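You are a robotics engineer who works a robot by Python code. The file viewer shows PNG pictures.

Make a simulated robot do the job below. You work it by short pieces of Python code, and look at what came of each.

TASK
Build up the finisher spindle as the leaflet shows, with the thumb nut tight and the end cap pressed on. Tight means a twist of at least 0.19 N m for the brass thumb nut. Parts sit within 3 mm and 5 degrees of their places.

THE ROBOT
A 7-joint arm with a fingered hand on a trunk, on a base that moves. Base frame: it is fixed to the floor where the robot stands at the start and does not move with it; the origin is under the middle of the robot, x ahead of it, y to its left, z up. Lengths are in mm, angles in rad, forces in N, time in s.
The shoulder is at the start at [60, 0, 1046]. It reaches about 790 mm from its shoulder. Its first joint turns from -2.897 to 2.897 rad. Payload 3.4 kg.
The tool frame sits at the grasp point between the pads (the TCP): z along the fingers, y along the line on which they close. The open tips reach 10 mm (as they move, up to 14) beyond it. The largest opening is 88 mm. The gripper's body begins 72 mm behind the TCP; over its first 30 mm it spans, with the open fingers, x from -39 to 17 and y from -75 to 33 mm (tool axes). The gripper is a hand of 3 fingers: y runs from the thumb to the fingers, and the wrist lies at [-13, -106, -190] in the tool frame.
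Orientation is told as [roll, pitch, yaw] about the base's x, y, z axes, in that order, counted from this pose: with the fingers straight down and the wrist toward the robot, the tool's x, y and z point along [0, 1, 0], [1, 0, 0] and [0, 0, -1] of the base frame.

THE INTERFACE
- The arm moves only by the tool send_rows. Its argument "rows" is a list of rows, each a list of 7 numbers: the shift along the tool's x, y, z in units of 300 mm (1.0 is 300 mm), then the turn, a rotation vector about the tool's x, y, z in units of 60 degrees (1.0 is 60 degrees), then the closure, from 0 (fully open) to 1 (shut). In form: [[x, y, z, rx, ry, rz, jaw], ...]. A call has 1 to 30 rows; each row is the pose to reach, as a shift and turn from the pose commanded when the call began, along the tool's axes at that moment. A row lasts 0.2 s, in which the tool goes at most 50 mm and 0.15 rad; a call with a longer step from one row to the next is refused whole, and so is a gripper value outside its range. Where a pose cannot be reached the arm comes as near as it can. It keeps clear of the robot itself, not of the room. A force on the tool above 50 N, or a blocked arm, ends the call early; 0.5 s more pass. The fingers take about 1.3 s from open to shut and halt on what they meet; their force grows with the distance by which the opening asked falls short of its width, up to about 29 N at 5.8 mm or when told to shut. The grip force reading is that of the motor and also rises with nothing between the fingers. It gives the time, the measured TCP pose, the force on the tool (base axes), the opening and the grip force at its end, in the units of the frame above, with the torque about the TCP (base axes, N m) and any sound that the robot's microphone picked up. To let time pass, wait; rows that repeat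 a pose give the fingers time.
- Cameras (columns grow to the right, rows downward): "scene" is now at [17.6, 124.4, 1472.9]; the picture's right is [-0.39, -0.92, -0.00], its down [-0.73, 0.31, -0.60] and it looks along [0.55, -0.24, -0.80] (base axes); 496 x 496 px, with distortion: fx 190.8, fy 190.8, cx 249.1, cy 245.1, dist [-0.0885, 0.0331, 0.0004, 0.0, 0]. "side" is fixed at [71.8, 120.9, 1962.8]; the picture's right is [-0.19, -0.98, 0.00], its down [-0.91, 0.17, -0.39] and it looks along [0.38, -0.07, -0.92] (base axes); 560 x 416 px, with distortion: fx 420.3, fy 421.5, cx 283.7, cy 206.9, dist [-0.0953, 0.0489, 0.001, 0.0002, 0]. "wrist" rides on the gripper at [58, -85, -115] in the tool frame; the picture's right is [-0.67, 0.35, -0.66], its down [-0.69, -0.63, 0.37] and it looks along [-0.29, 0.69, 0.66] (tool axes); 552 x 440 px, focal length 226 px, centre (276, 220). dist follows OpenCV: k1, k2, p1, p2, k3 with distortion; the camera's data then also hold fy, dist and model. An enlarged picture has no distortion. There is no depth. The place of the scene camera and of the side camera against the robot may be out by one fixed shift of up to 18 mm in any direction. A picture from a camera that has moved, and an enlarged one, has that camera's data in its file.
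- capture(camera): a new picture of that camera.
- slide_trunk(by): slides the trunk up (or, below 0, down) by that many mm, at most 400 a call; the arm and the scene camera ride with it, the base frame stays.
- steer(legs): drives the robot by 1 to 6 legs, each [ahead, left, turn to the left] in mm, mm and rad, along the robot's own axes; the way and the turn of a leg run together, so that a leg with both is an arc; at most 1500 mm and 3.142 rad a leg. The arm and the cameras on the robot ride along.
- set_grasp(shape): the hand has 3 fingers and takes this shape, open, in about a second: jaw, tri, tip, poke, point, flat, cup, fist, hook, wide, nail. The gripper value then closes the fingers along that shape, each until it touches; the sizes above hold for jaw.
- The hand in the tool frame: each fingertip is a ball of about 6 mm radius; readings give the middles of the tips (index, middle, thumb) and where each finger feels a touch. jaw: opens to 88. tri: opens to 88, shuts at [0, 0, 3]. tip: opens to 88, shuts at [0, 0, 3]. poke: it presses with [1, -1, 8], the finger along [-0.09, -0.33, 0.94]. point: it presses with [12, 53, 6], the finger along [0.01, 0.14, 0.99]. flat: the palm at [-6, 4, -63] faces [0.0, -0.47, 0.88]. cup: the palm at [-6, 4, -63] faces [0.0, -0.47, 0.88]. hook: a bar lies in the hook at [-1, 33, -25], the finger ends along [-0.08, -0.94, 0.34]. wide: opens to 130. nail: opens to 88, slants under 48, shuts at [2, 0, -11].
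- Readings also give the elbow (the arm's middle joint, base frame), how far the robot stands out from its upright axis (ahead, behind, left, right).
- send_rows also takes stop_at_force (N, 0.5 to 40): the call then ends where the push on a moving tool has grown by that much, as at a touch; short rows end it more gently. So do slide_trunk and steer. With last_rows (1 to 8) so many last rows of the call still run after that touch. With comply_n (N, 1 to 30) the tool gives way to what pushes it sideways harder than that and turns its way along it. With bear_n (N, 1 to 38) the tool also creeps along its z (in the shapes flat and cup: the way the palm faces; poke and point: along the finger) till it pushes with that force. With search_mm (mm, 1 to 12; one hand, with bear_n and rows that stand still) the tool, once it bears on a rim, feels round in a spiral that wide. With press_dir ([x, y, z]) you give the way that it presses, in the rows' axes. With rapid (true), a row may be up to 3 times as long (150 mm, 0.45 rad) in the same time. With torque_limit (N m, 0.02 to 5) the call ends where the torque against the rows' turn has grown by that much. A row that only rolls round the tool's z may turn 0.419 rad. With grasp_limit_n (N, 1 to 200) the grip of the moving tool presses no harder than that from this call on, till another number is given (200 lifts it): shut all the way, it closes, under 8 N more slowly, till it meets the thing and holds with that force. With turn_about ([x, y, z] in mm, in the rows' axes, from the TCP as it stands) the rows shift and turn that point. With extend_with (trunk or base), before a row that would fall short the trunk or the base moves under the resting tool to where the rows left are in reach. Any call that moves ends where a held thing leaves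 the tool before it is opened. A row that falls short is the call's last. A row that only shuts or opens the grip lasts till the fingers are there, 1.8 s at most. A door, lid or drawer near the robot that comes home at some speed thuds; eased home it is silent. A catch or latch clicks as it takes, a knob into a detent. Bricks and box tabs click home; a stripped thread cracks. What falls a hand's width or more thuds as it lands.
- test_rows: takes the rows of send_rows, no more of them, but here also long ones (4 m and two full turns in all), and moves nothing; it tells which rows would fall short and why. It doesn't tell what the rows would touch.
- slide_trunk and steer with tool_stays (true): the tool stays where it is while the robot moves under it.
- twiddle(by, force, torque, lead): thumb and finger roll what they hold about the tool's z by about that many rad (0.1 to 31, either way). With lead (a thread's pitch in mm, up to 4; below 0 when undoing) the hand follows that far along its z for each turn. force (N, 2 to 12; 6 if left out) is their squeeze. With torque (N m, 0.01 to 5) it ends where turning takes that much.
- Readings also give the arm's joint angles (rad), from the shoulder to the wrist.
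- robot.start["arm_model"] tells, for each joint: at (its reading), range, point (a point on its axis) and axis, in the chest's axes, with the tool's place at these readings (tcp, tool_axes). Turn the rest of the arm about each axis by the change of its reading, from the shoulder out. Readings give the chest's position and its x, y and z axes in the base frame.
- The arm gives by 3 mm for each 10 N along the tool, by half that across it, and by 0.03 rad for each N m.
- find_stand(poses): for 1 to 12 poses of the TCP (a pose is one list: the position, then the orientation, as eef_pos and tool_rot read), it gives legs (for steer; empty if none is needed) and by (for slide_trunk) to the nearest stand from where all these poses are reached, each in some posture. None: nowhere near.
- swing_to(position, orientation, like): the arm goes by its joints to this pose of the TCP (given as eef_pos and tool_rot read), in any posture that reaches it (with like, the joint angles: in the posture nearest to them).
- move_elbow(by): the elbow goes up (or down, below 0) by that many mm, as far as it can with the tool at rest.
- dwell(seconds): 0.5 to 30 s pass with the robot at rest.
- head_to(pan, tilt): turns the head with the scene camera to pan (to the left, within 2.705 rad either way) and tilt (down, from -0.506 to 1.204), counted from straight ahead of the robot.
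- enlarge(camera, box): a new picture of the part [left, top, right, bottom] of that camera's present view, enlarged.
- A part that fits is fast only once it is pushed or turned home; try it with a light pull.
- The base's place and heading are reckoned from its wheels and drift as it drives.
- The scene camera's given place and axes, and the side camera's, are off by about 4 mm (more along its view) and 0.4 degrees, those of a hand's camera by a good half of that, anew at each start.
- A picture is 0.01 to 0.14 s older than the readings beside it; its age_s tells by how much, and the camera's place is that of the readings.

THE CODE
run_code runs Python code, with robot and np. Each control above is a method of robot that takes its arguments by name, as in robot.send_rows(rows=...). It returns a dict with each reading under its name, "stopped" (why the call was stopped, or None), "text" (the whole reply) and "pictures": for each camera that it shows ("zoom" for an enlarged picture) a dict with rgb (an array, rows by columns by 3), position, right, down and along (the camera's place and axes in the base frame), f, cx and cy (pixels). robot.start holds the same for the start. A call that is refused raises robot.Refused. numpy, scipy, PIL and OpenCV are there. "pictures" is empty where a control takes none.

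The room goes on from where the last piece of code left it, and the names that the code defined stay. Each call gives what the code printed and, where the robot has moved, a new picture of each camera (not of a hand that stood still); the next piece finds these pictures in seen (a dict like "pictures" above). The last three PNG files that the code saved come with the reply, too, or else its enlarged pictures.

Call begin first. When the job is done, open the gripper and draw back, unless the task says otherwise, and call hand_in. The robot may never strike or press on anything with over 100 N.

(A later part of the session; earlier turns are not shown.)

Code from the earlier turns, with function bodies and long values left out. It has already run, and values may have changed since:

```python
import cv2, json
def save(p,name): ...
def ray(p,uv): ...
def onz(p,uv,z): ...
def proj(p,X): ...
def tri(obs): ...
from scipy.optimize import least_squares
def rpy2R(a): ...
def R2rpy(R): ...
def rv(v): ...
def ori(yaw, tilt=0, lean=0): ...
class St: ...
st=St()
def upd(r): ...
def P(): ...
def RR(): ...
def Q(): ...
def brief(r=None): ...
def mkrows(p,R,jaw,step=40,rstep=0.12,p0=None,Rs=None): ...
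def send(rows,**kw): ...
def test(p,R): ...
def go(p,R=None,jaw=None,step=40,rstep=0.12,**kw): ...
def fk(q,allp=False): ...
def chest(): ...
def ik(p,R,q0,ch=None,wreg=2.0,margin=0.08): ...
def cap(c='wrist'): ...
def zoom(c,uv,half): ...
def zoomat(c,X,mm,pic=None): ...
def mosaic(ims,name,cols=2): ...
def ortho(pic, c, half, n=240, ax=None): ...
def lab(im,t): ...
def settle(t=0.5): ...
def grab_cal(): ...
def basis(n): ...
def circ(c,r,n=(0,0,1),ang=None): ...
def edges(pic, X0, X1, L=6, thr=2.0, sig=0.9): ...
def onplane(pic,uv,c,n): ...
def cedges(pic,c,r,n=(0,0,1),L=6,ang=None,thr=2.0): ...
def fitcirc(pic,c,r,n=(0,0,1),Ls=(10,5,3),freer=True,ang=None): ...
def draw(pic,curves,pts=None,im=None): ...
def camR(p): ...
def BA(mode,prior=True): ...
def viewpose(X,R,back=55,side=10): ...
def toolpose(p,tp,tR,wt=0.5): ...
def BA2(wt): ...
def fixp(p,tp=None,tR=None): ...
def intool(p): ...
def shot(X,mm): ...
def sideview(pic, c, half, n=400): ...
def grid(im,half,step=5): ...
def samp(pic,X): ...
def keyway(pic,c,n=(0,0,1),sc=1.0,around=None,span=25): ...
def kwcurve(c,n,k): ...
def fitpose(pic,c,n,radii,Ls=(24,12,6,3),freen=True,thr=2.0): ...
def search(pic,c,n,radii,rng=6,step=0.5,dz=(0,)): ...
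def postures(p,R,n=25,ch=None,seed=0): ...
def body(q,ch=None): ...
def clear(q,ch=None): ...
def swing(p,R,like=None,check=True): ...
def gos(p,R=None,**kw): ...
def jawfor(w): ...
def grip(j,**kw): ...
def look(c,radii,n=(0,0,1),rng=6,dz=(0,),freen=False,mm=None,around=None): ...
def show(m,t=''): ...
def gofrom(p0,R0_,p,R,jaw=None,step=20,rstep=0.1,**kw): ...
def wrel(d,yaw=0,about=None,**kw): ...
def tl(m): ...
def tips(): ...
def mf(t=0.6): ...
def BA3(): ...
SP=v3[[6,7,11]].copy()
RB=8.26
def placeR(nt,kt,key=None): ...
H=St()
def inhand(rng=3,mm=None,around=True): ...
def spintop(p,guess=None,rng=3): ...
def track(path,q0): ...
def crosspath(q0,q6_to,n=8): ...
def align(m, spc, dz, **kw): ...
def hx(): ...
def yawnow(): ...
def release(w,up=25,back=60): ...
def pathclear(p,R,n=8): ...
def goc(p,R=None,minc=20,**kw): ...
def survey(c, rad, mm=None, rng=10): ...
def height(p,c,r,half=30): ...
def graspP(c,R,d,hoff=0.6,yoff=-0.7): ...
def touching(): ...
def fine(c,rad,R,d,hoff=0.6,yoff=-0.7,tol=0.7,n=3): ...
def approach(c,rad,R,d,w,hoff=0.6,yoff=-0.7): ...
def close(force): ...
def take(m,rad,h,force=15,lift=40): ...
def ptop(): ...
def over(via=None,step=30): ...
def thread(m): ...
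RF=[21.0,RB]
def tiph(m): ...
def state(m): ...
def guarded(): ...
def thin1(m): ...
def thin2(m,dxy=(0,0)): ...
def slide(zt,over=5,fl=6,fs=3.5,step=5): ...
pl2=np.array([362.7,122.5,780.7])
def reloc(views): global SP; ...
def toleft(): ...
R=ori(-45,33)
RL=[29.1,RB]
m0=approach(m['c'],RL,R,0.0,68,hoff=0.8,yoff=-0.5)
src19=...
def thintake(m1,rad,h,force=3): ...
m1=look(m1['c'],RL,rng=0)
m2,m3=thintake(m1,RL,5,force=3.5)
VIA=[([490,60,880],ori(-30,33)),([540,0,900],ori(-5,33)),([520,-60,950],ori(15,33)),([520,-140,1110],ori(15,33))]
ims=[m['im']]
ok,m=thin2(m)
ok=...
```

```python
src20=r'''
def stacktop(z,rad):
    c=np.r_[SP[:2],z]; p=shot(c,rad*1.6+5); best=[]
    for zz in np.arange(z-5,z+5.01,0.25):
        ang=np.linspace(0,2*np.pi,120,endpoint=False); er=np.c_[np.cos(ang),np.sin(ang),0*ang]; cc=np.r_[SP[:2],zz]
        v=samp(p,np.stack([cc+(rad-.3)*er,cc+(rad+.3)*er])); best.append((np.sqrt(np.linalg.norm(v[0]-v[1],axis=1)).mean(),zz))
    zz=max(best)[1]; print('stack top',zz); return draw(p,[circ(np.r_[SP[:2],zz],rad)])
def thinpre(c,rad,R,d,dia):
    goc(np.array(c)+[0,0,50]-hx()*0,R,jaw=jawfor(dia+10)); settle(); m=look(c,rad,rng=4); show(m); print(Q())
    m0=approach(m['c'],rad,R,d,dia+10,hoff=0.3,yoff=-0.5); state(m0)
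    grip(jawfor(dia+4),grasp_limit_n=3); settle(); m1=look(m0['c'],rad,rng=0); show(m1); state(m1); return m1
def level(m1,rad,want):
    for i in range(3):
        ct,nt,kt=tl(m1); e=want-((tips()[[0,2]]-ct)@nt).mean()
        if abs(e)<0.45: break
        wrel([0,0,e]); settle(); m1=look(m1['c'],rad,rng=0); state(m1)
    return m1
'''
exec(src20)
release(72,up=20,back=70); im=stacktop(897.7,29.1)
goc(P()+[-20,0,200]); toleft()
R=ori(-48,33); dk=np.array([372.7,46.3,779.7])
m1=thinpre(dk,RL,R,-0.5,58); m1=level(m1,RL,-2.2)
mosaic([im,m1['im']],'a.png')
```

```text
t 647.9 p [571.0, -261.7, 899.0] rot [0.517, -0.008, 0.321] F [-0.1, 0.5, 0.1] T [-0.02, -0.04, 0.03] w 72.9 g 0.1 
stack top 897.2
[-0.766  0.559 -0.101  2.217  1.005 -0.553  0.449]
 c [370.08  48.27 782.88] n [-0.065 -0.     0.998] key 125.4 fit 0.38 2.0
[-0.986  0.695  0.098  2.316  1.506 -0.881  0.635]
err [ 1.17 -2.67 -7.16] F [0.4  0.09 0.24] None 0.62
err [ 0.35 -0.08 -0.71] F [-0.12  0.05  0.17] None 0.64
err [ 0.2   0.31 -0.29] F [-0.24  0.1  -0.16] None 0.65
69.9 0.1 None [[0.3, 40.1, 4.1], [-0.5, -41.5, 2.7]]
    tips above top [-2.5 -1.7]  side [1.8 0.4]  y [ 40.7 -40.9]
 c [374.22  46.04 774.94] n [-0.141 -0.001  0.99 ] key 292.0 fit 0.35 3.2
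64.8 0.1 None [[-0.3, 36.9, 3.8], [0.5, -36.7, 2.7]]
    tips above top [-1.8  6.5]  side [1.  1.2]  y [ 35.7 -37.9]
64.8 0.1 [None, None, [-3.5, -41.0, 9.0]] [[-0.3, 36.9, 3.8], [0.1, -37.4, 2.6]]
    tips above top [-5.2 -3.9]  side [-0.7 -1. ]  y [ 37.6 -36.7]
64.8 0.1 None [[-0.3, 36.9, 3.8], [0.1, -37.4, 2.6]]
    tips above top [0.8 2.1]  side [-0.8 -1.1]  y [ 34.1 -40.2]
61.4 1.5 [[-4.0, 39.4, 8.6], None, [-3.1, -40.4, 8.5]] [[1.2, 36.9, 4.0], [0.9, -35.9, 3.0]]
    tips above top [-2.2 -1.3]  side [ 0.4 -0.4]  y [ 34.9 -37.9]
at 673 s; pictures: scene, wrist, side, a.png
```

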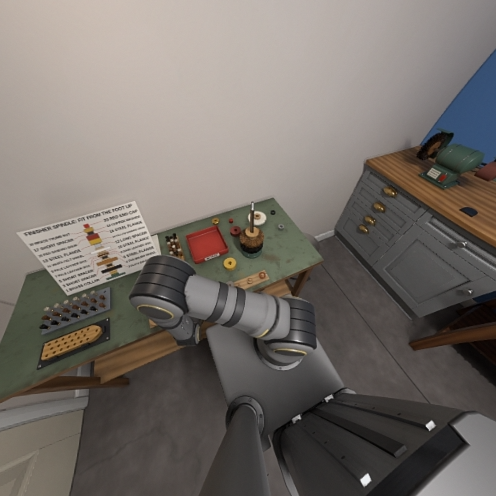

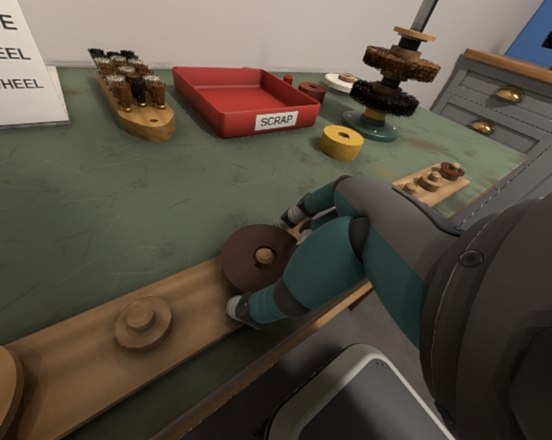

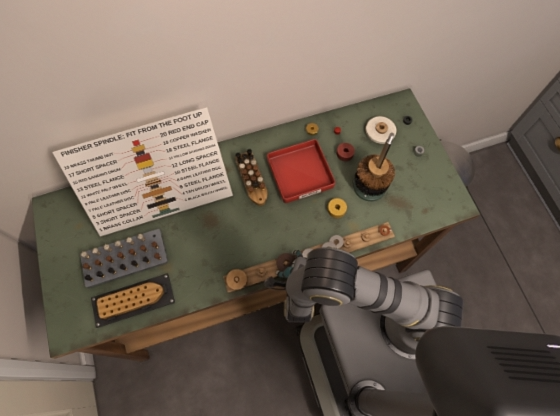

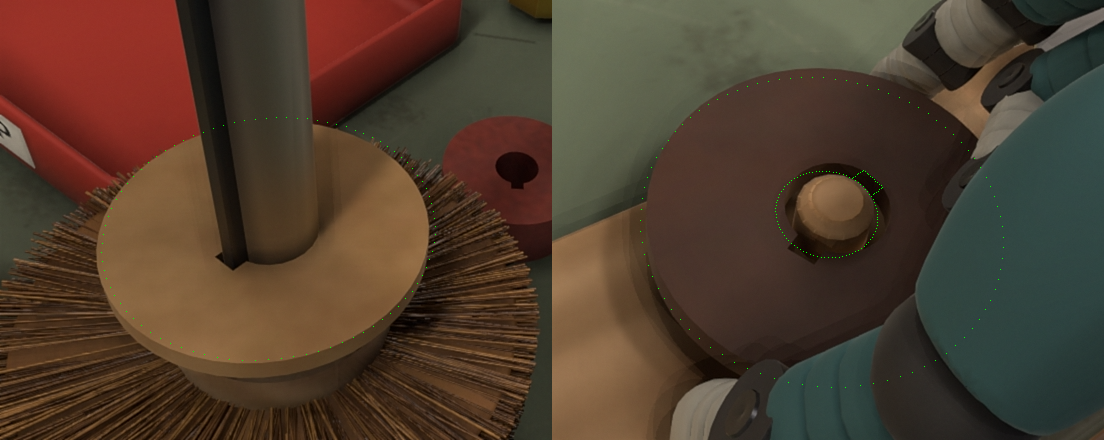

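```python
print(P(),mf())
wrel([0,0,781-P()[2]],jaw=jawfor(66),step=2); settle(1.0); print(P(),st.r.get('touch'))
src21=r'''
def fitsil(pic,c,n,R_,h,Ls=(8,5,3,3),freen=True,zprior=None,bore=True):
    c=np.array(c,float); n=np.array(n,float); c00=c.copy()
    for it,L in enumerate(Ls):
        a,b=basis(n); v=pic['position']-c; a0=np.arctan2(v@b,v@a); px=np.linalg.norm(v)/pic['f']
        near=a0+np.linspace(-1.35,1.35,45); far=a0+np.pi+np.linspace(-1.65,1.65,55)
        sets=[(R_,0,far,L),(R_,h,near,L)]
        if bore: sets+=[(RB,0,a0+np.linspace(-1.1,1.1,25),min(L,4))]
        if it>=2: sets+=[(R_,0,near,2),(RB,0,far[::2],2)]
        E=[(r,d,cedges(pic,c-n*d,r,n,LL,ang,thr=1.0)) for r,d,ang,LL in sets]
        def f(v):
            nn=n+v[3]*a+v[4]*b; nn/=np.linalg.norm(nn); cc=c+v[:3]
            return np.concatenate([np.linalg.norm(onplane(pic,uv,cc-nn*d,nn)-(cc-nn*d),axis=1)-r for r,d,uv in E if len(uv)]+[v[3:5]*(0.5 if (freen and it>0) else 1e4),v[:3]*0.01])
        v=np.zeros(5)
        nfix=5
        def loss(z):
            k=len(z)-nfix; rho=np.empty((3,len(z))); rho[0]=z; rho[1]=1; rho[2]=0
            t=1+z[:k]; rho[0,:k]=np.log(t); rho[1,:k]=1/t; rho[2,:k]=-1/t**2; return rho
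        for fs in (max(1,L/4),0.7): s=least_squares(f,v,loss=loss,f_scale=px*fs,x_scale=[1,1,1,.05,.05]); v=s.x
        c=c+v[:3]; n=n+v[3]*a+v[4]*b; n/=np.linalg.norm(n)
    tot=sum(len(x[2]) for x in sets)
    return c,n,np.sum(np.abs(s.fun[:-5])<px)/tot,np.concatenate([e[2] for e in E])
def searchsil(pic,c,n,R_,h,rng=4,step=0.5):
    a,b=basis(n); n=np.array(n,float); g=np.arange(-rng,rng+.01,step); v=pic['position']-c; a0=np.arctan2(v@b,v@a)
    q=dict(pic); q['rgb']=cv2.GaussianBlur(pic['rgb'],(0,0),1.2); C=(np.array(c)+g[:,None,None]*a+g[None,:,None]*b).reshape(-1,3); s=0
    for r,d,ang in [(R_,0,a0+np.pi+np.linspace(-1.65,1.65,30)),(R_,h,a0+np.linspace(-1.35,1.35,24)),(R_,0,a0+np.linspace(-1.35,1.35,12)),(RB,0,a0+np.linspace(-3.1,3.1,20))]:
        er=np.cos(ang)[:,None]*a+np.sin(ang)[:,None]*b
        vv_=samp(q,np.stack([C[:,None]-n*d+(r-step*.8)*er,C[:,None]-n*d+(r+step*.8)*er])); s=s+np.sqrt(np.linalg.norm(vv_[0]-vv_[1],axis=2)).sum(1)
    return C[s.argmax()]
SIL=St(); SIL.h=None; SIL.around=None
def look(c,radii,n=(0,0,1),rng=6,dz=(0,),freen=False,mm=None,around=None):
    p=shot(c,mm or max(radii)*1.5+rng); n=np.array(n,float)
    if SIL.h is None:
        c=search(p,c,n,radii,rng,dz=dz) if rng else c
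        c,n,fr,uv=fitpose(p,c,n,radii,Ls=(8,6,4,3),freen=freen)
    else:
        c=searchsil(p,c,n,radii[0],SIL.h,max(rng,1.5))
        c,n,fr,uv=fitsil(p,c,n,radii[0],SIL.h,Ls=(6,4,3,3),freen=freen)
    ang,k,ks=keyway(p,c,n,around=SIL.around if around is None else around)
    q=dict(p); q['rgb']=(255*(p['rgb']/255.)**0.7).astype(np.uint8)
    im=draw(q,[circ(c,r,n) for r in radii]+[kwcurve(c,n,k)])
    return dict(c=c,n=n,k=k,ang=np.degrees(np.arctan2(k[1],k[0]))%360,fr=fr,ks=ks,p=p,im=im)
'''
exec(src21)
SIL.h=5; SIL.around=123
ims=[]
for i in range(2):
    m1=look(dk+[i,i,0],RL,rng=4); show(m1); state(m1); ims.append(m1['im'])
mosaic(ims,'a.png')
```

```text
[372.6  44.4 775.6] [-0.14 -0.15  3.63]
[371.9  46.6 779.3] None
 c [373.63  45.7  779.65] n [ 0. -0.  1.] key 123.6 fit 0.6 2.3
68.0 0.1 None [[0.3, 39.3, 4.3], [0.4, -40.1, 2.8]]
    tips above top [-4.1 -2.8]  side [1.9 1.2]  y [ 38.  -41.4]
 c [373.64  45.69 779.62] n [ 0. -0.  1.] key 123.6 fit 0.59 2.2
68.0 0.1 None [[0.3, 39.3, 4.3], [0.4, -40.1, 2.8]]
    tips above top [-4.1 -2.7]  side [1.9 1.1]  y [ 38.  -41.4]
at 675 s; pictures: scene, wrist, side, a.png
```

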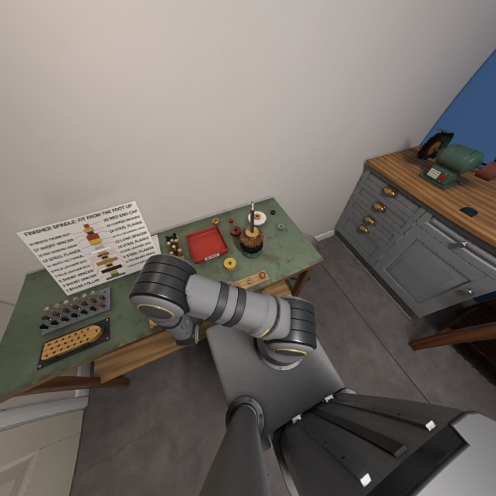

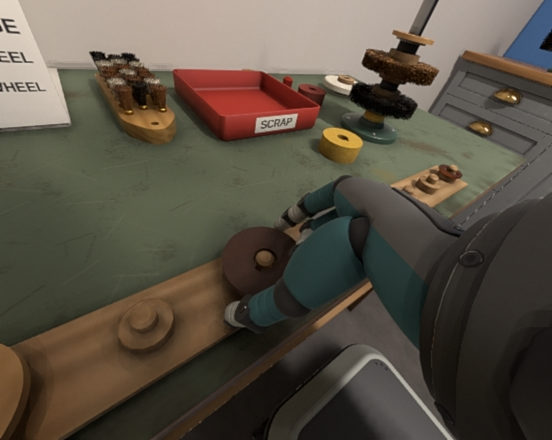

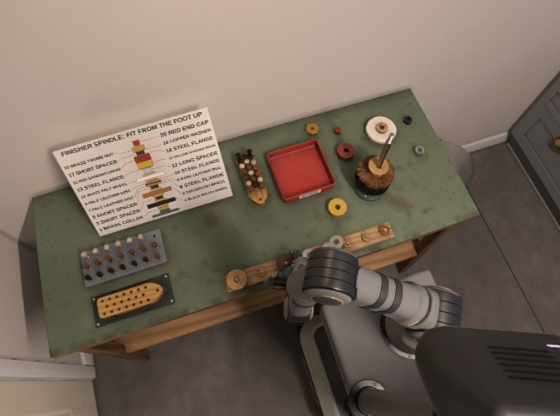

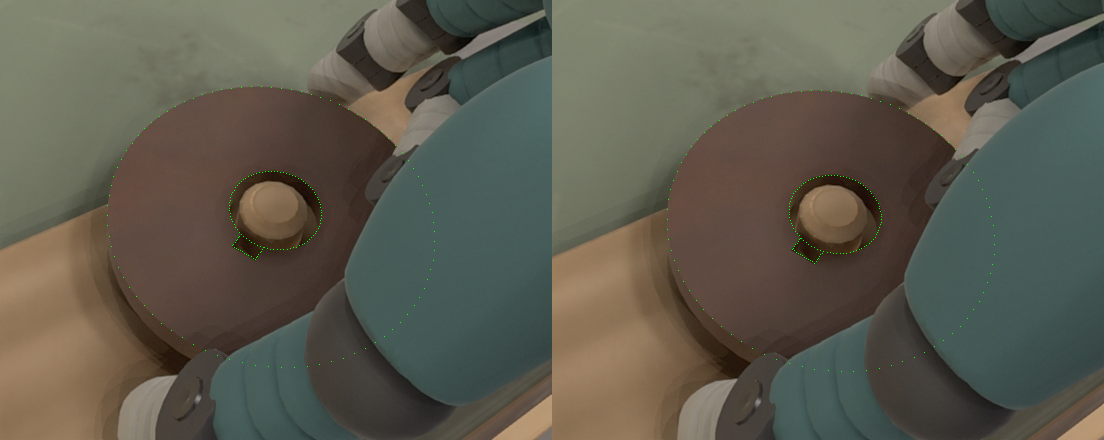

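```python
src22=r'''
def centre(m1,rad,want,side=0.5,ymid=0.0):
    for i in range(4):
        ct,nt,kt=tl(m1); t=tips()[[0,2]]-ct; h=np.cross(nt,[0,1,0]); h/=np.linalg.norm(h)
        e=np.array([side-(t@h).mean(),ymid-t[:,1].mean(),want-(t@nt).mean()])
        assert m1['fr']>0.45 and np.abs(e).max()<4,e
        if abs(e[2])<0.5 and abs(e[0])<0.9 and abs(e[1])<1.0: break
        wrel(RR()@(e[0]*h+e[1]*np.array([0,1,0])+e[2]*nt)); settle(); m1=look(m1['c'],rad,rng=0); state(m1)
    return m1
'''
exec(src22)
m1=centre(m1,RL,-2.3)
SIL.around=None
m2,m3=thintake(m1,RL,5,force=3.5)
mosaic([m2['im'],m3['im']],'a.png')
```

```text
68.0 0.0 None [[0.3, 39.3, 4.3], [0.4, -40.1, 2.8]]
    tips above top [-2.4 -1.1]  side [1.4 0.6]  y [ 39.8 -39.6]
68.0 0.0 None [[0.3, 39.3, 4.3], [0.4, -40.1, 2.8]]
    tips above top [-2.4 -1.1]  side [1.4 0.6]  y [ 39.8 -39.6]
68.0 0.0 None [[0.3, 39.3, 4.3], [0.4, -40.1, 2.8]]
    tips above top [-2.8 -1.6]  side [-0.2 -0.9]  y [ 39.9 -39.5]
68.0 0.1 None [[0.3, 39.3, 4.3], [0.4, -40.1, 2.8]]
    tips above top [-2.8 -1.4]  side [1.2 0.4]  y [ 39.6 -39.8]
closed c [374.42  43.92 780.38] n [ 0.004 -0.006  1.   ] key 122.1 fit 0.56 2.0
54.4 2.8 [[-0.7, 28.4, 4.0], None, [1.8, -29.6, 2.6]] [[0.5, 32.6, 3.3], [-0.1, -34.1, 2.1]]
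    tips above top [-2.4 -2.2]  side [1.3 0.1]  y [ 32.2 -34.5]
[-0.31  0.27 -0.51]
3mm c [374.43  44.33 781.93] n [-0.009 -0.012  1.   ] key 122.8 fit 0.55 2.2
[-0.03 -0.1  -0.15]
held c [374.7   44.31 794.75] n [-0.002 -0.007  1.   ] key 122.7 fit 0.56 1.9
54.1 3.0 [[0.1, 27.4, 2.7], None, [0.1, -28.9, 2.4]] [[0.5, 32.6, 3.3], [-0.1, -34.1, 2.1]]
    tips above top [-2.1 -1.7]  side [1.4 0.2]  y [ 31.8 -34.9]
at 687 s; pictures: scene, wrist, side, a.png
```

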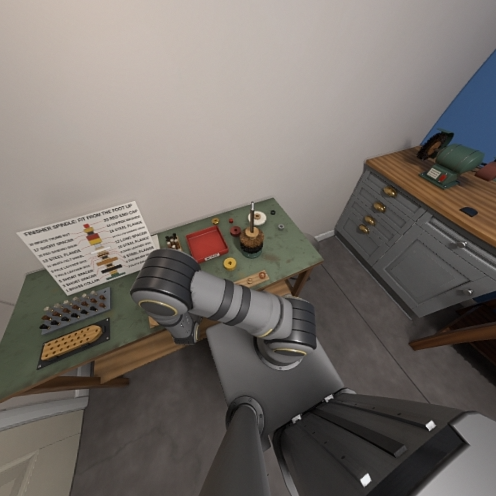

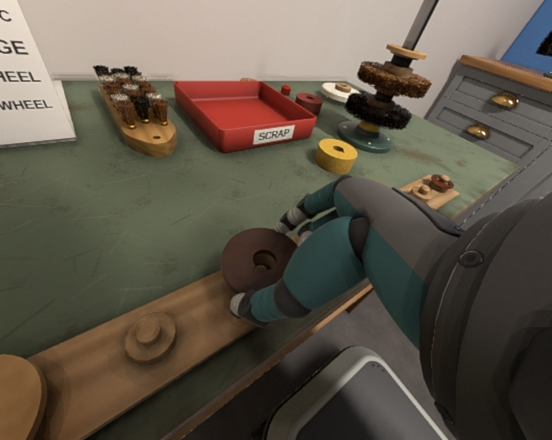

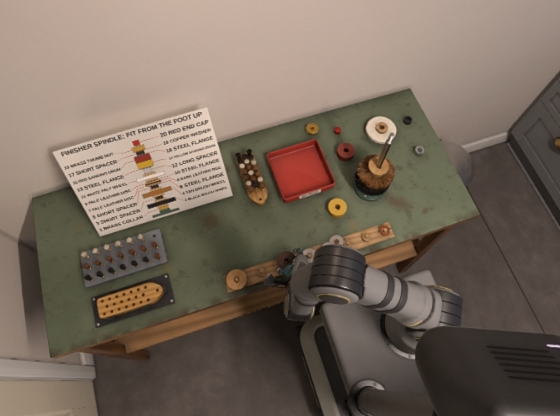

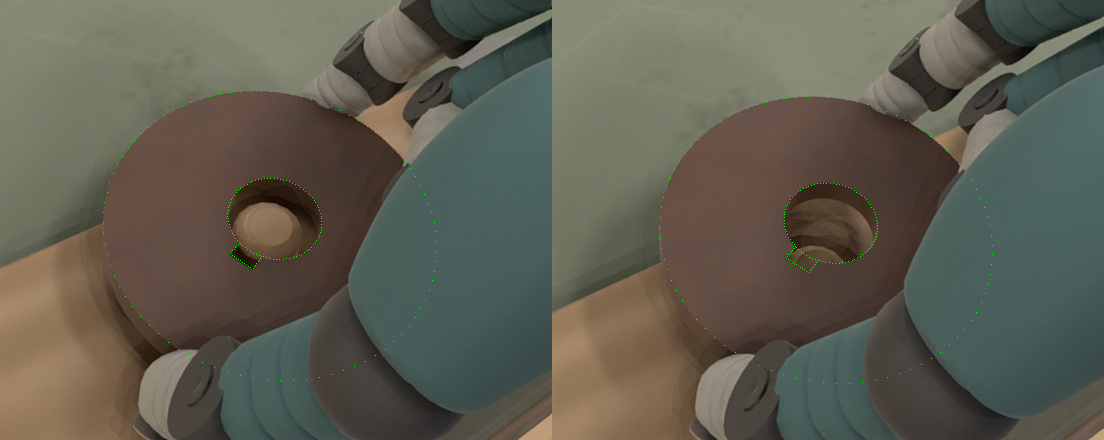

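```python
def guarded():
    old=(H.ct,H.nt,H.kt); m=inhand(rng=0)
    if np.linalg.norm(H.nt-old[1])>0.035 or np.linalg.norm(H.kt-old[2])>0.045 or m['fr']<0.42 or np.linalg.norm(H.ct-old[0])>1.6:
        show(m,'doubtful'); H.ct,H.nt,H.kt=old; m['c']=m['p']['tp']+m['p']['tR']@H.ct; m['bad']=True
    return m
def mountthin(via,zt):
    m=over(via,step=20); state(m); ims=[m['im']]
    m=thin1(m); ims.append(m['im'])
    ok,m=thin2(m); ims.append(m['im'])
    if ok: ok=slide(zt,over=0.5,fl=3.5,fs=2.2,step=4); ims.append(zoom('wrist',(255,265),70))
    mosaic(ims,'a.png'); return ok
wrel([0,0,30],step=6)
ok=mountthin(VIA,902.4)
```

```text
place rpy [32.8 -0.2 16.5]
[-0.771  0.555 -0.108  2.222  1.002 -0.55   0.445]
[-0.049  0.501  0.154  2.206 -0.325 -0.398  0.916]
[ 0.51   0.387  0.435  2.182 -1.658 -0.478  1.714]
[ 0.588  0.007  0.253  2.012 -2.178 -0.939  2.33 ]
over c [ 572.09 -262.44 1092.51] n [-0.005 -0.017  1.   ] key 186.7 fit 0.6 2.8
[ 0.749  0.379  0.185  1.606 -2.285 -1.126  2.217] [0.75 1.   1.06] [ 0.526  0.002 -0.851]
near c [ 571.19 -260.81 1072.88] n [ 0.007 -0.005  1.   ] key 187.3 fit 0.6 2.3
[ 0.56  0.54 10.58]
53.5 3.8 [[-0.2, 27.8, 3.0], None, [-0.4, -29.3, 3.9]] [[-0.2, 31.8, 3.4], [-0.8, -34.4, 1.9]]
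    tips above top [-2.5 -1.7]  side [ 0.4 -0.9]  y [ 30.8 -35.4]
thread c [ 569.03 -261.3  1059.08] n [ 0.002 -0.001  1.   ] key 187.4 fit 0.54 2.1
tip [-0.43  1.17  0.  ] 1.0 off [-1.17 -1.11 -3.22]
low c [ 571.93 -261.86 1042.75] n [-0.    -0.003  1.   ] key 187.5 fit 0.53 2.3
off [  1.29  -0.5  -19.55]
on key [-0.75  0.31  0.25] -48.1 [[-0.6, 27.5, 4.0], None, [-0.2, -28.8, 3.0]] 53.2
 c [ 571.44 -260.98 1018.64] n [ 0.    -0.005  1.   ] key 186.1 fit 0.5 2.5
[ 0.43  0.3  -0.03] 975.4 [[0.2, 27.5, 3.6], None, [-0.1, -29.5, 2.6]] 53.3 [-2.19 -0.93  1.93]
[-0.31  0.54 -0.28] 929.7 [[-0.3, 28.3, 3.7], None, [-0.4, -29.3, 3.2]] 53.5 [-2.16 -0.86  1.84]
[ 0.04  0.21 -0.12] 907.7 [[1.5, 27.7, 3.7], None, [0.4, -29.3, 3.1]] 53.7 [-2.14 -0.83  1.78]
seat [-0.06 -0.08 -0.19] 902.1 [[1.2, 27.8, 4.0], None, [-0.2, -28.7, 2.9]]
at 721 s; pictures: scene, wrist, side, a.png
```

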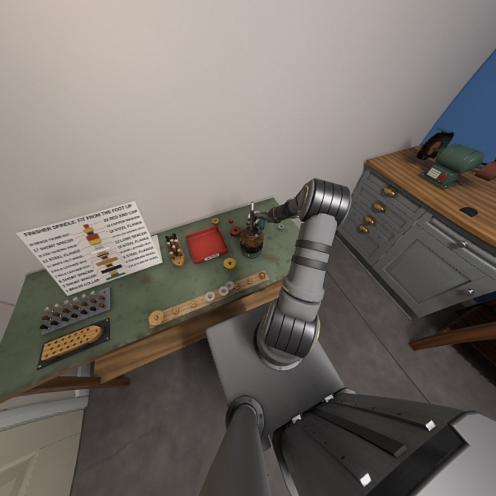

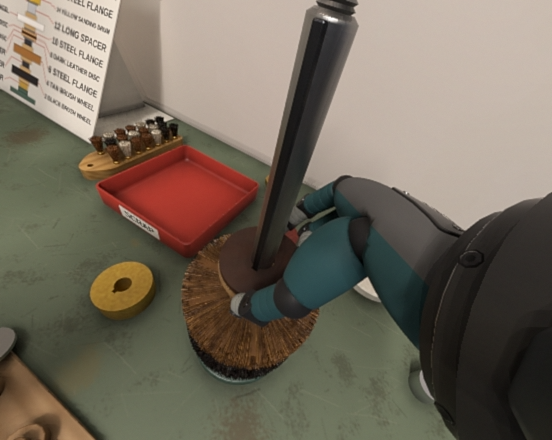

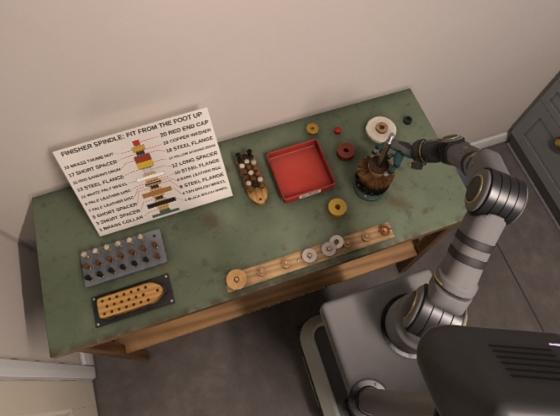

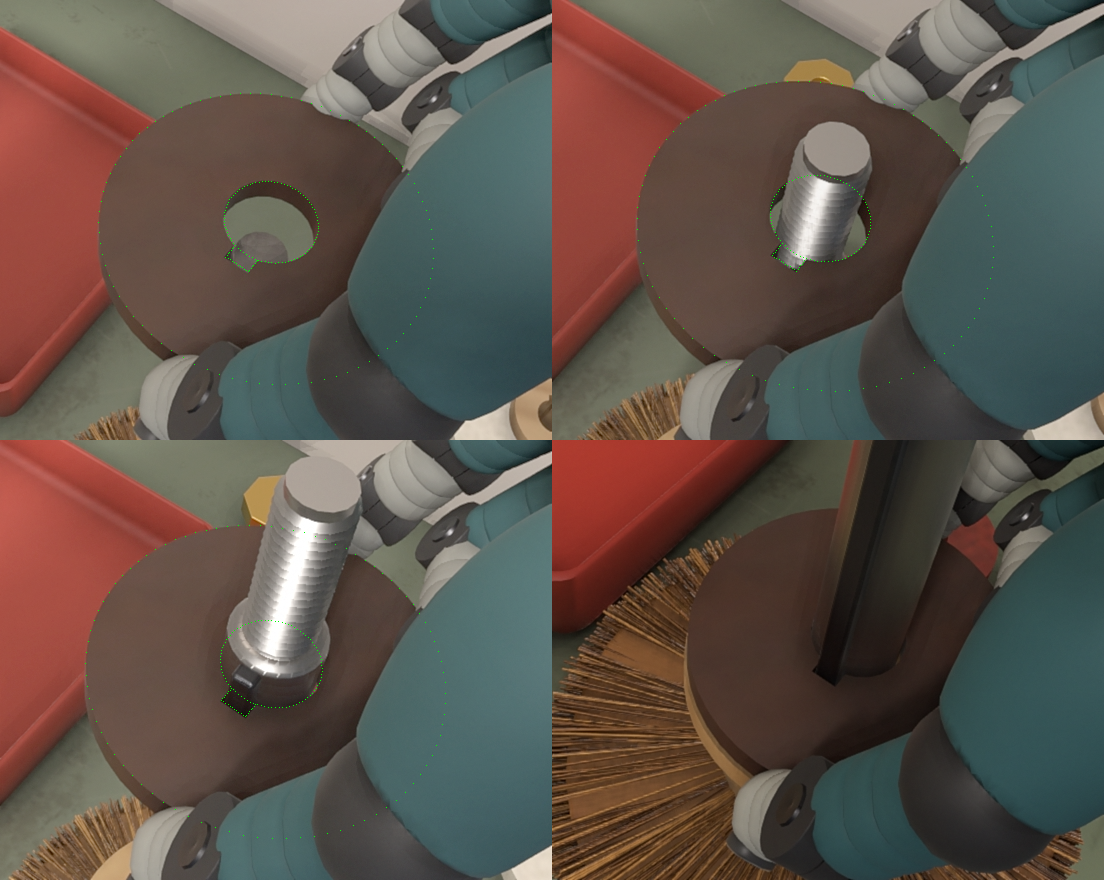

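```python
release(72,up=20,back=70); im=stacktop(902.4,29.1)
goc(P()+[-20,0,200]); goc([520,-140,1110],ori(12,33)); goc([520,-60,950],ori(15,33)); goc([530,20,890],ori(0,33)); goc([450,130,860],ori(0,33)); print(Q())
R=ori(0,33); pl1=np.array([353,195.5,779.7]); SIL.h=5; SIL.around=175
m1=thinpre(pl1,RL,R,-0.5,58); m1=centre(m1,RL,-2.3)
SIL.around=None
m2,m3=thintake(m1,RL,5,force=3.5)
mosaic([im,m1['im'],m2['im'],m3['im']],'a.png')
```

```text
t 722.7 p [570.9, -264.0, 902.6] rot [0.555, -0.004, 0.298] F [-0.3, -0.6, -0.7] T [-0.01, -0.01, 0.02] w 72.4 g 0.0 
stack top 902.9
[-0.552  0.637  0.117  2.187  0.298 -0.539  0.607]
 c [353.11 193.83 779.79] n [-0.  0.  1.] key 162.0 fit 0.62 1.6
[-0.86   0.756  0.173  2.15   0.691 -0.703  0.497]
err [ 0.59  0.55 -5.34] F [-0.58  0.08  0.01] None 0.64
err [-0.19  0.2  -0.77] F [-0.04  0.33  0.25] None 0.63
err [ 0.55  0.25 -0.09] F [0.03 0.05 0.51] None 0.63
69.5 0.1 None [[-0.7, 39.7, 2.4], [0.0, -40.4, 2.4]]
    tips above top [-1.7 -1.5]  side [0.2 0.7]  y [ 39.6 -40.5]
 c [353.72 194.22 780.28] n [-0. -0.  1.] key 174.9 fit 0.62 2.8
66.6 0.0 None [[0.4, 37.3, 4.2], [-0.3, -38.0, 2.5]]
    tips above top [-2.7 -1.7]  side [2.1 0.6]  y [ 37.1 -38.2]
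closed c [354.25 193.54 780.27] n [-0.    -0.006  1.   ] key 174.9 fit 0.64 2.8
56.6 3.5 [[-0.7, 27.7, 3.2], None, [-0.1, -29.3, 3.6]] [[-0.1, 32.2, 4.5], [0.1, -33.8, 2.4]]
    tips above top [-3.2 -1.4]  side [2.5 1.5]  y [ 31.5 -34.5]
[ 0.02 -0.26 -0.28]
3mm c [353.84 193.9  783.21] n [ 0.001 -0.015  1.   ] key 174.9 fit 0.6 3.0
[-0.11  0.2  -0.22]
held c [353.22 194.48 794.59] n [ 0.002 -0.017  1.   ] key 175.6 fit 0.59 2.6
56.6 3.5 [[-1.0, 28.5, 2.8], None, [-0.1, -29.4, 3.1]] [[-0.1, 32.2, 4.5], [0.1, -33.8, 2.4]]
    tips above top [-3.1 -1.4]  side [2.5 1.5]  y [ 31.4 -34.6]
at 752 s; pictures: scene, wrist, side, a.png
```

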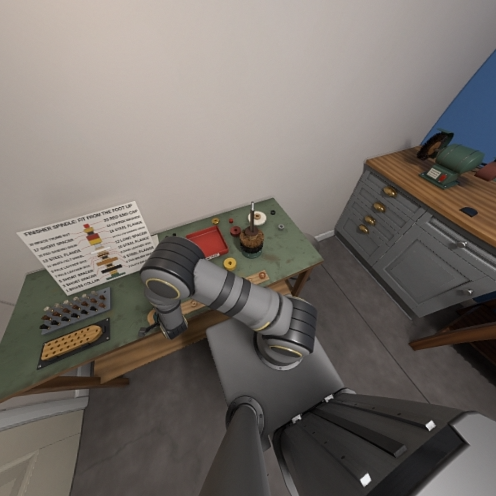

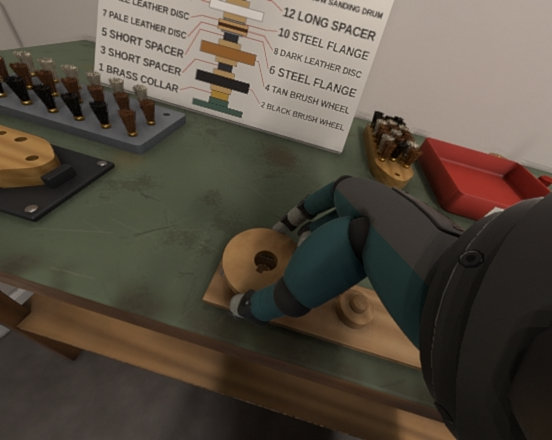

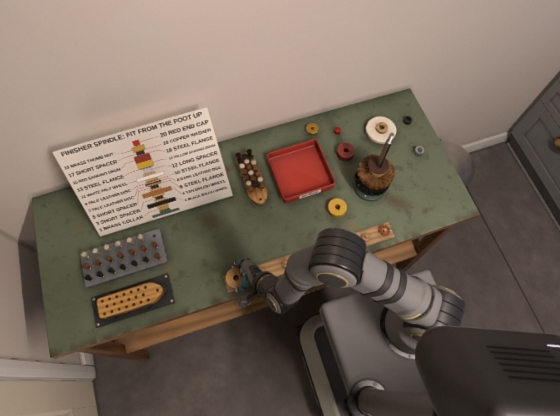

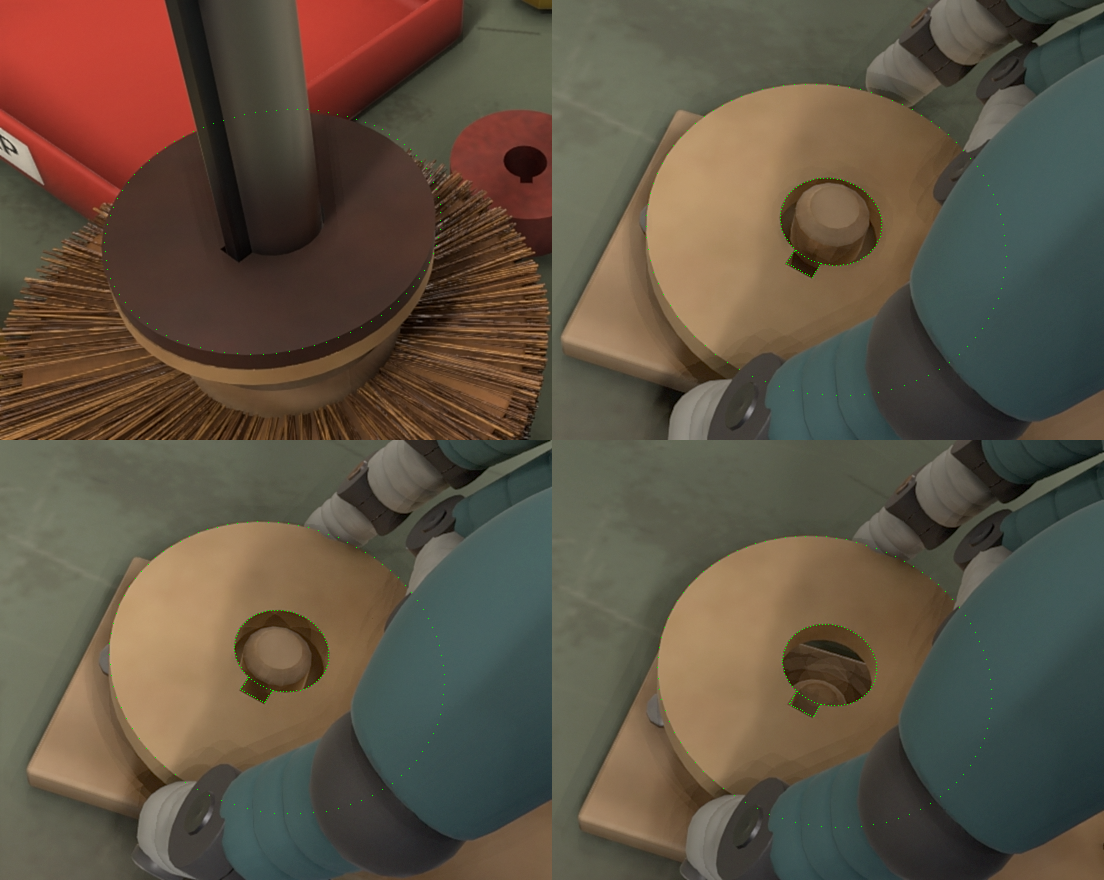

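```python
wrel([0,0,30],step=6)
ok=mountthin([([450,130,860],ori(0,33)),([535,10,895],ori(0,33))]+VIA[2:],907.4)
```

```text
place rpy [31.8 -0.2 11.8]
[-0.538  0.637  0.131  2.192  0.298 -0.543  0.607]
[ 0.035  0.541  0.237  2.176 -0.463 -0.389  0.939]
[ 0.581  0.401  0.522  2.192 -1.651 -0.433  1.689]
[ 0.665  0.01   0.326  2.009 -2.176 -0.935  2.33 ]
over c [ 569.08 -262.27 1092.78] n [ 0.015 -0.074  0.997] key 186.9 fit 0.6 2.4
[ 0.812  0.325  0.257  1.679 -2.293 -1.045  2.253] [-0.33  0.72 -0.02] [ 0.463  0.008 -0.886]
near c [ 571.51 -261.63 1071.86] n [-0.    -0.005  1.   ] key 187.5 fit 0.62 2.9
[ 0.88 -0.27  9.55]
55.2 3.8 [[-0.2, 27.8, 3.3], None, [-0.4, -29.4, 2.8]] [[-0.1, 32.2, 4.5], [1.0, -34.3, 3.0]]
    tips above top [-3.6 -2. ]  side [2.3 2.6]  y [ 31.4 -35.1]
thread c [ 570.79 -261.64 1059.78] n [0.006 0.003 1.   ] key 186.2 fit 0.63 2.1
tip [0.46 0.18 0.  ] 1.0 off [-0.3  -0.45 -2.52]
low c [ 569.31 -262.63 1042.35] n [-0.005  0.     1.   ] key 187.2 fit 0.6 1.8
off [ -1.32  -1.27 -19.95]
on key [0.1  1.09 0.3 ] -48.3 [[-0.1, 27.9, 2.6], None, [0.8, -28.3, 2.8]] 55.1
 c [ 571.35 -260.92 1019.32] n [-0.011 -0.006  1.   ] key 188.3 fit 0.52 2.5
[-0.11  0.61 -0.27] 974.6 [[0.2, 28.7, 2.8], None, [-0.1, -29.0, 1.8]] 54.6 [-2.22 -0.76  1.95]
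[0.03 0.12 0.01] 928.8 [[-0.5, 28.0, 3.2], None, [-0.1, -28.7, 3.0]] 54.6 [-2.16 -0.69  1.82]
[0.14 0.32 0.27] 914.1 [[-0.2, 28.3, 3.5], None, [-0.4, -29.0, 1.7]] 54.6 [-2.14 -0.67  1.78]
seat [ 0.12 -0.01  0.52] 906.3 [[0.6, 27.8, 3.1], None, [0.0, -28.6, 3.0]]
at 787 s; pictures: scene, wrist, side, a.png
```

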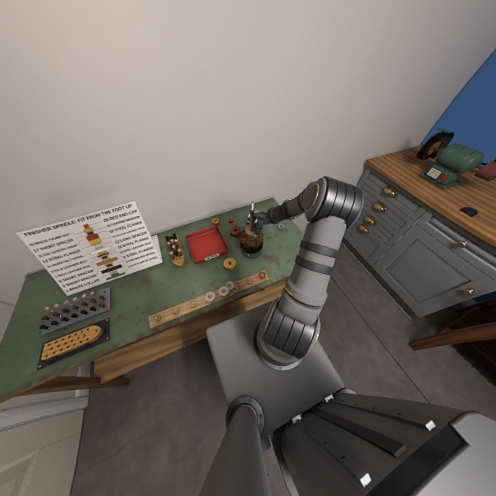

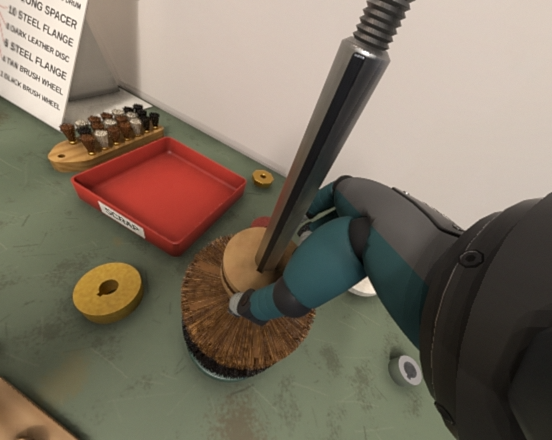

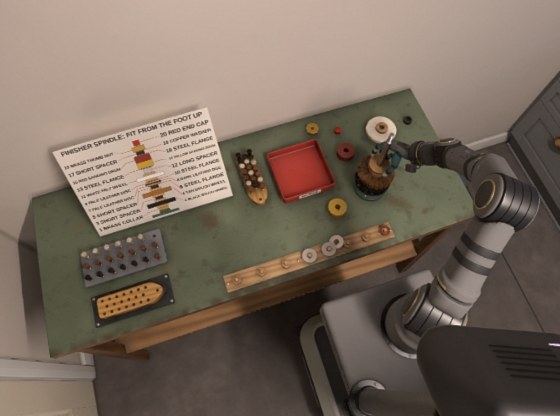

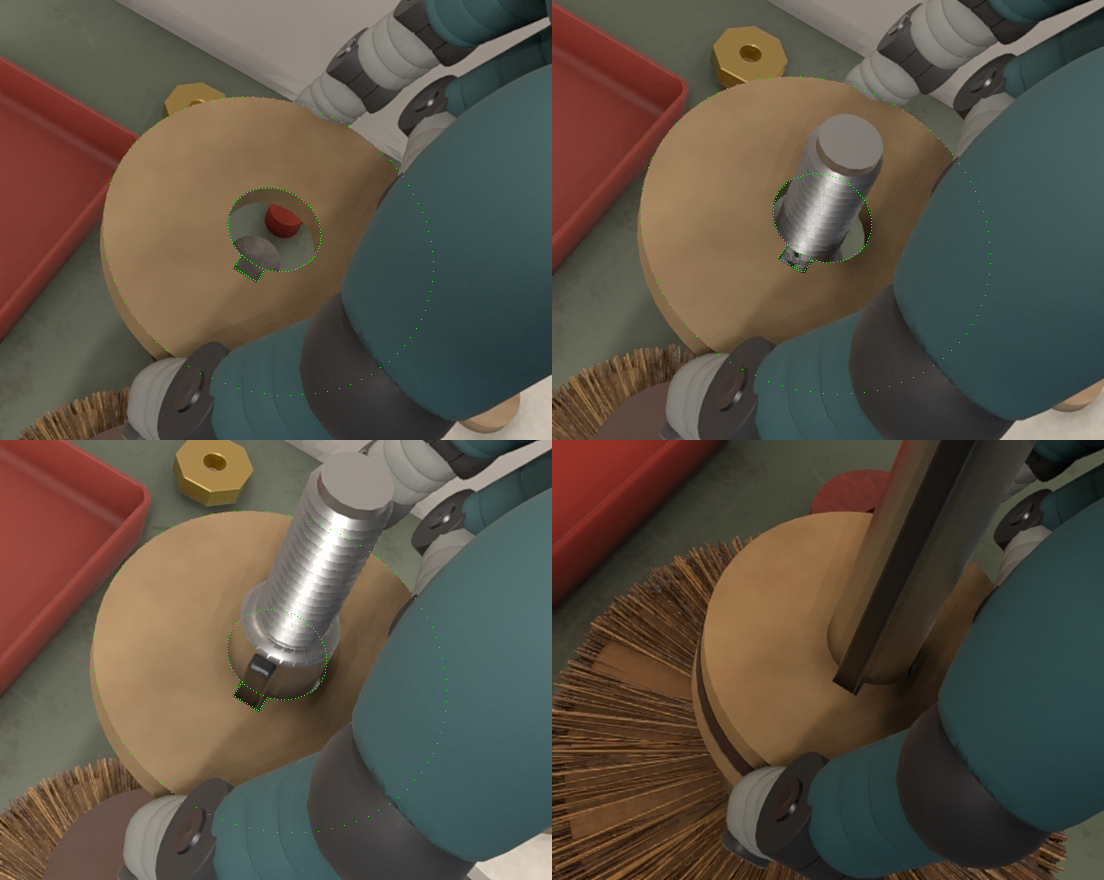

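```python
release(72,up=20,back=70); im=stacktop(907.4,29.1)
goc(P()+[-20,0,200]); goc([520,-140,1110],ori(12,33)); goc([540,-30,960],ori(5,33)); print(Q())
swing([520,-40,950],ori(15,33),like=[0.3,0.3,0.1,2.2,1.5,0.5,-1.4]); print(Q())
R=ori(30,33); f2=np.array([390.5,-83,777.7]); SIL.h=3; SIL.around=257
goc([430,-80,860],R); print(Q())
m1=thinpre(f2,RF,R,-0.9,42); m1=centre(m1,RF,-1.3)
mosaic([im,m1['im']],'a.png')
```

```text
t 788.8 p [570.2, -260.9, 907.0] rot [0.474, -0.008, 0.226] F [0.2, -0.4, 0.0] T [0.0, 0.01, 0.03] w 72.9 g 0.1 
stack top 904.65
[ 0.485  0.37   0.564  2.194 -1.274 -0.262  1.566]
swing [ 0.22  0.36  0.2   2.19  1.63  0.51 -1.47] 0.0 clear [ 88 251 148]
[ 0.253  0.358  0.232  2.189  1.611  0.496 -1.461]
[ 0.335  0.583  0.115  2.34   1.662  0.74  -2.028]
 c [390.36 -83.09 777.79] n [ 0. -0.  1.] key 232.1 fit 0.54 1.6
[ 0.36   0.668  0.099  2.431  1.803  0.764 -2.279]
err [-0.55  0.48 -3.74] F [ 0.03 -0.07  0.22] None 0.64
err [-0.13 -0.03 -0.18] F [ 0.24  0.13 -0.06] None 0.66
52.8 0.1 None [[-0.5, 31.2, 3.2], [-0.2, -33.4, 3.1]]
    tips above top [-1.9 -1.6]  side [1.  1.2]  y [ 31.8 -32.8]
 c [390.36 -83.35 777.86] n [-0. -0.  1.] key 257.4 fit 0.6 3.4
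46.1 0.1 None [[-0.2, 29.4, 3.1], [-0.5, -29.2, 3.4]]
    tips above top [-1.6 -2. ]  side [1.2 1.1]  y [ 30.  -28.6]
at 810 s; pictures: scene, wrist, side, a.png
```

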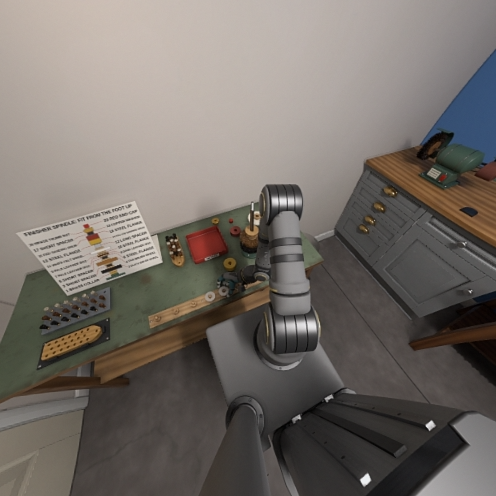

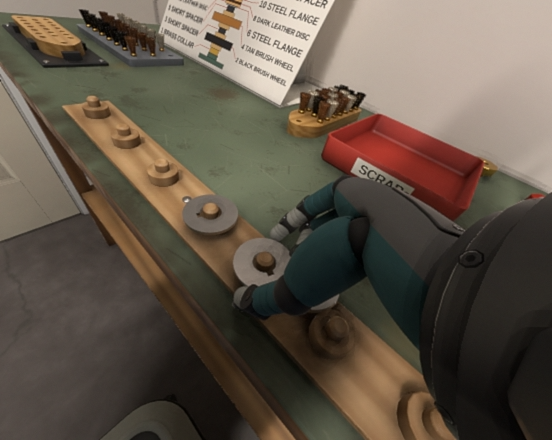

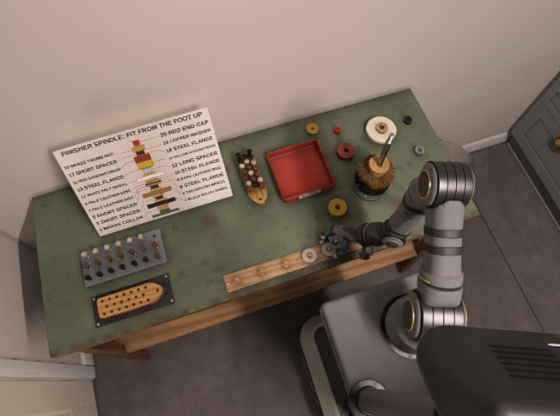

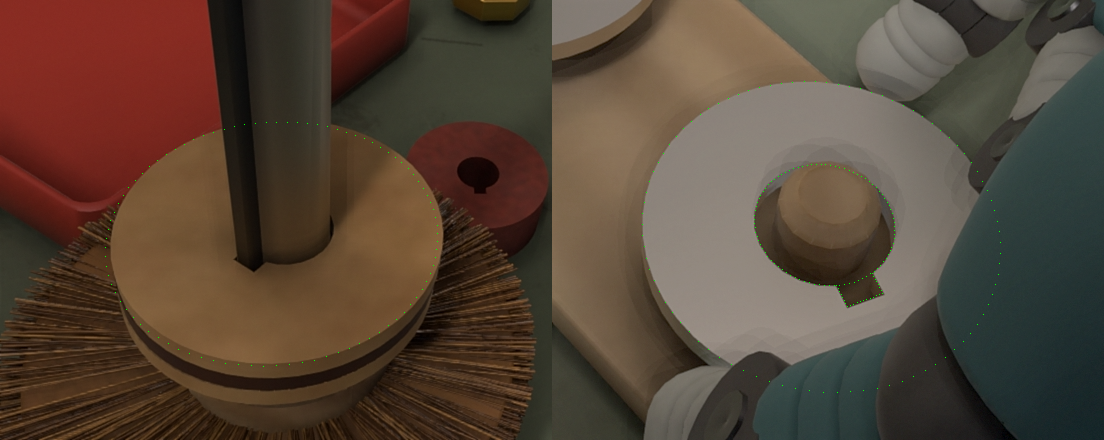

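```python
SIL.around=None
m2,m3=thintake(m1,RF,3,force=3)
wrel([0,0,25],step=5)
ok=mountthin([([450,-100,880],ori(28,33)),([500,-170,1105],ori(5,33))],910.2)
```

```text
closed c [391.33 -83.02 777.88] n [ 0.003 -0.014  1.   ] key 258.9 fit 0.62 3.3
38.3 3.2 [[0.6, 19.9, 2.9], None, [-0.4, -21.3, 1.7]] [[-0.2, 24.4, 3.4], [0.1, -25.5, 1.6]]
    tips above top [-2.1 -0.1]  side [1.5 0.8]  y [ 24.  -25.9]
[ 0.01  0.22 -0.37]
3mm c [391.02 -82.35 781.11] n [ 0.032 -0.014  0.999] key 258.2 fit 0.63 3.0
[-0.16  0.04 -0.09]
held c [391.07 -82.26 794.06] n [ 0.031 -0.016  0.999] key 258.5 fit 0.62 2.4
36.5 2.4 [[-0.2, 20.4, 4.0], None, [0.7, -21.2, 2.0]] [[-0.3, 24.3, 4.3], [-0.5, -26.0, 1.8]]
    tips above top [-2.1 -0.9]  side [1.8 0.3]  y [ 23.8 -26.5]
place rpy [ 31.3  -1.  -41.3]
[ 0.34   0.52   0.073  2.286  1.532  0.752 -1.857]
[ 0.391 -0.129 -0.033  2.173  0.984  0.855 -0.78 ]
over c [ 572.07 -262.78 1087.44] n [-0.021 -0.025  0.999] key 187.1 fit 0.55 2.1
[ 0.552 -0.072  0.199  2.159  0.393  0.239  0.335] [-0.94  0.91  1.85] [ 0.494  0.013 -0.869]
near c [ 569.79 -260.86 1072.3 ] n [-0.006 -0.005  1.   ] key 188.2 fit 0.58 2.3
[-0.84  0.5   9.99]
36.5 2.8 [[0.0, 20.3, 4.5], None, [0.9, -21.5, 2.6]] [[-0.3, 24.3, 4.3], [-0.5, -26.0, 1.8]]
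    tips above top [-1.8 -0.6]  side [1.9 0.5]  y [ 23.7 -26.6]
thread c [ 569.82 -261.49 1058.61] n [0.003 0.004 1.   ] key 187.3 fit 0.57 2.5
tip [-0.56  0.2   0.  ] 0.97 off [-0.25 -0.34 -3.69]
low c [ 571.   -262.   1041.19] n [ 0.001 -0.004  1.   ] key 187.1 fit 0.54 1.8
off [  0.36  -0.64 -21.12]
on key [-0.13 -0.34 -0.34] -46.7 [[-0.2, 19.9, 4.3], None, [-0.2, -20.4, 2.1]] 36.5
 c [ 572.02 -262.18 1017.05] n [0.001 0.01  1.   ] key 187.1 fit 0.47 1.6
[-0.14  0.61 -0.43] 972.2 [[0.2, 20.0, 3.7], None, [0.5, -20.1, 2.1]] 36.0 [ 0.44 -0.16  0.19]
[-1.23 -0.07 -0.1 ] 926.6 [[-0.1, 19.4, 3.5], None, [-0.2, -21.9, 2.4]] 36.0 [ 0.37 -0.32  0.19]
[ 0.24 -0.01 -0.28] 916.9 [[-0.5, 20.0, 3.3], None, [-0.3, -22.3, 1.9]] 36.0 [ 0.35 -0.35  0.19]
stopped: stopped in row 3: the force on the tool changed by as much as was asked; the commanded pose now lies on the row's line, as far along as the tool got
seat [ 0.2  -0.34  0.71] 915.5 [[0.4, 20.4, 4.0], None, [0.1, -22.7, 3.0]]
at 848 s; pictures: scene, wrist, side, a.png
```

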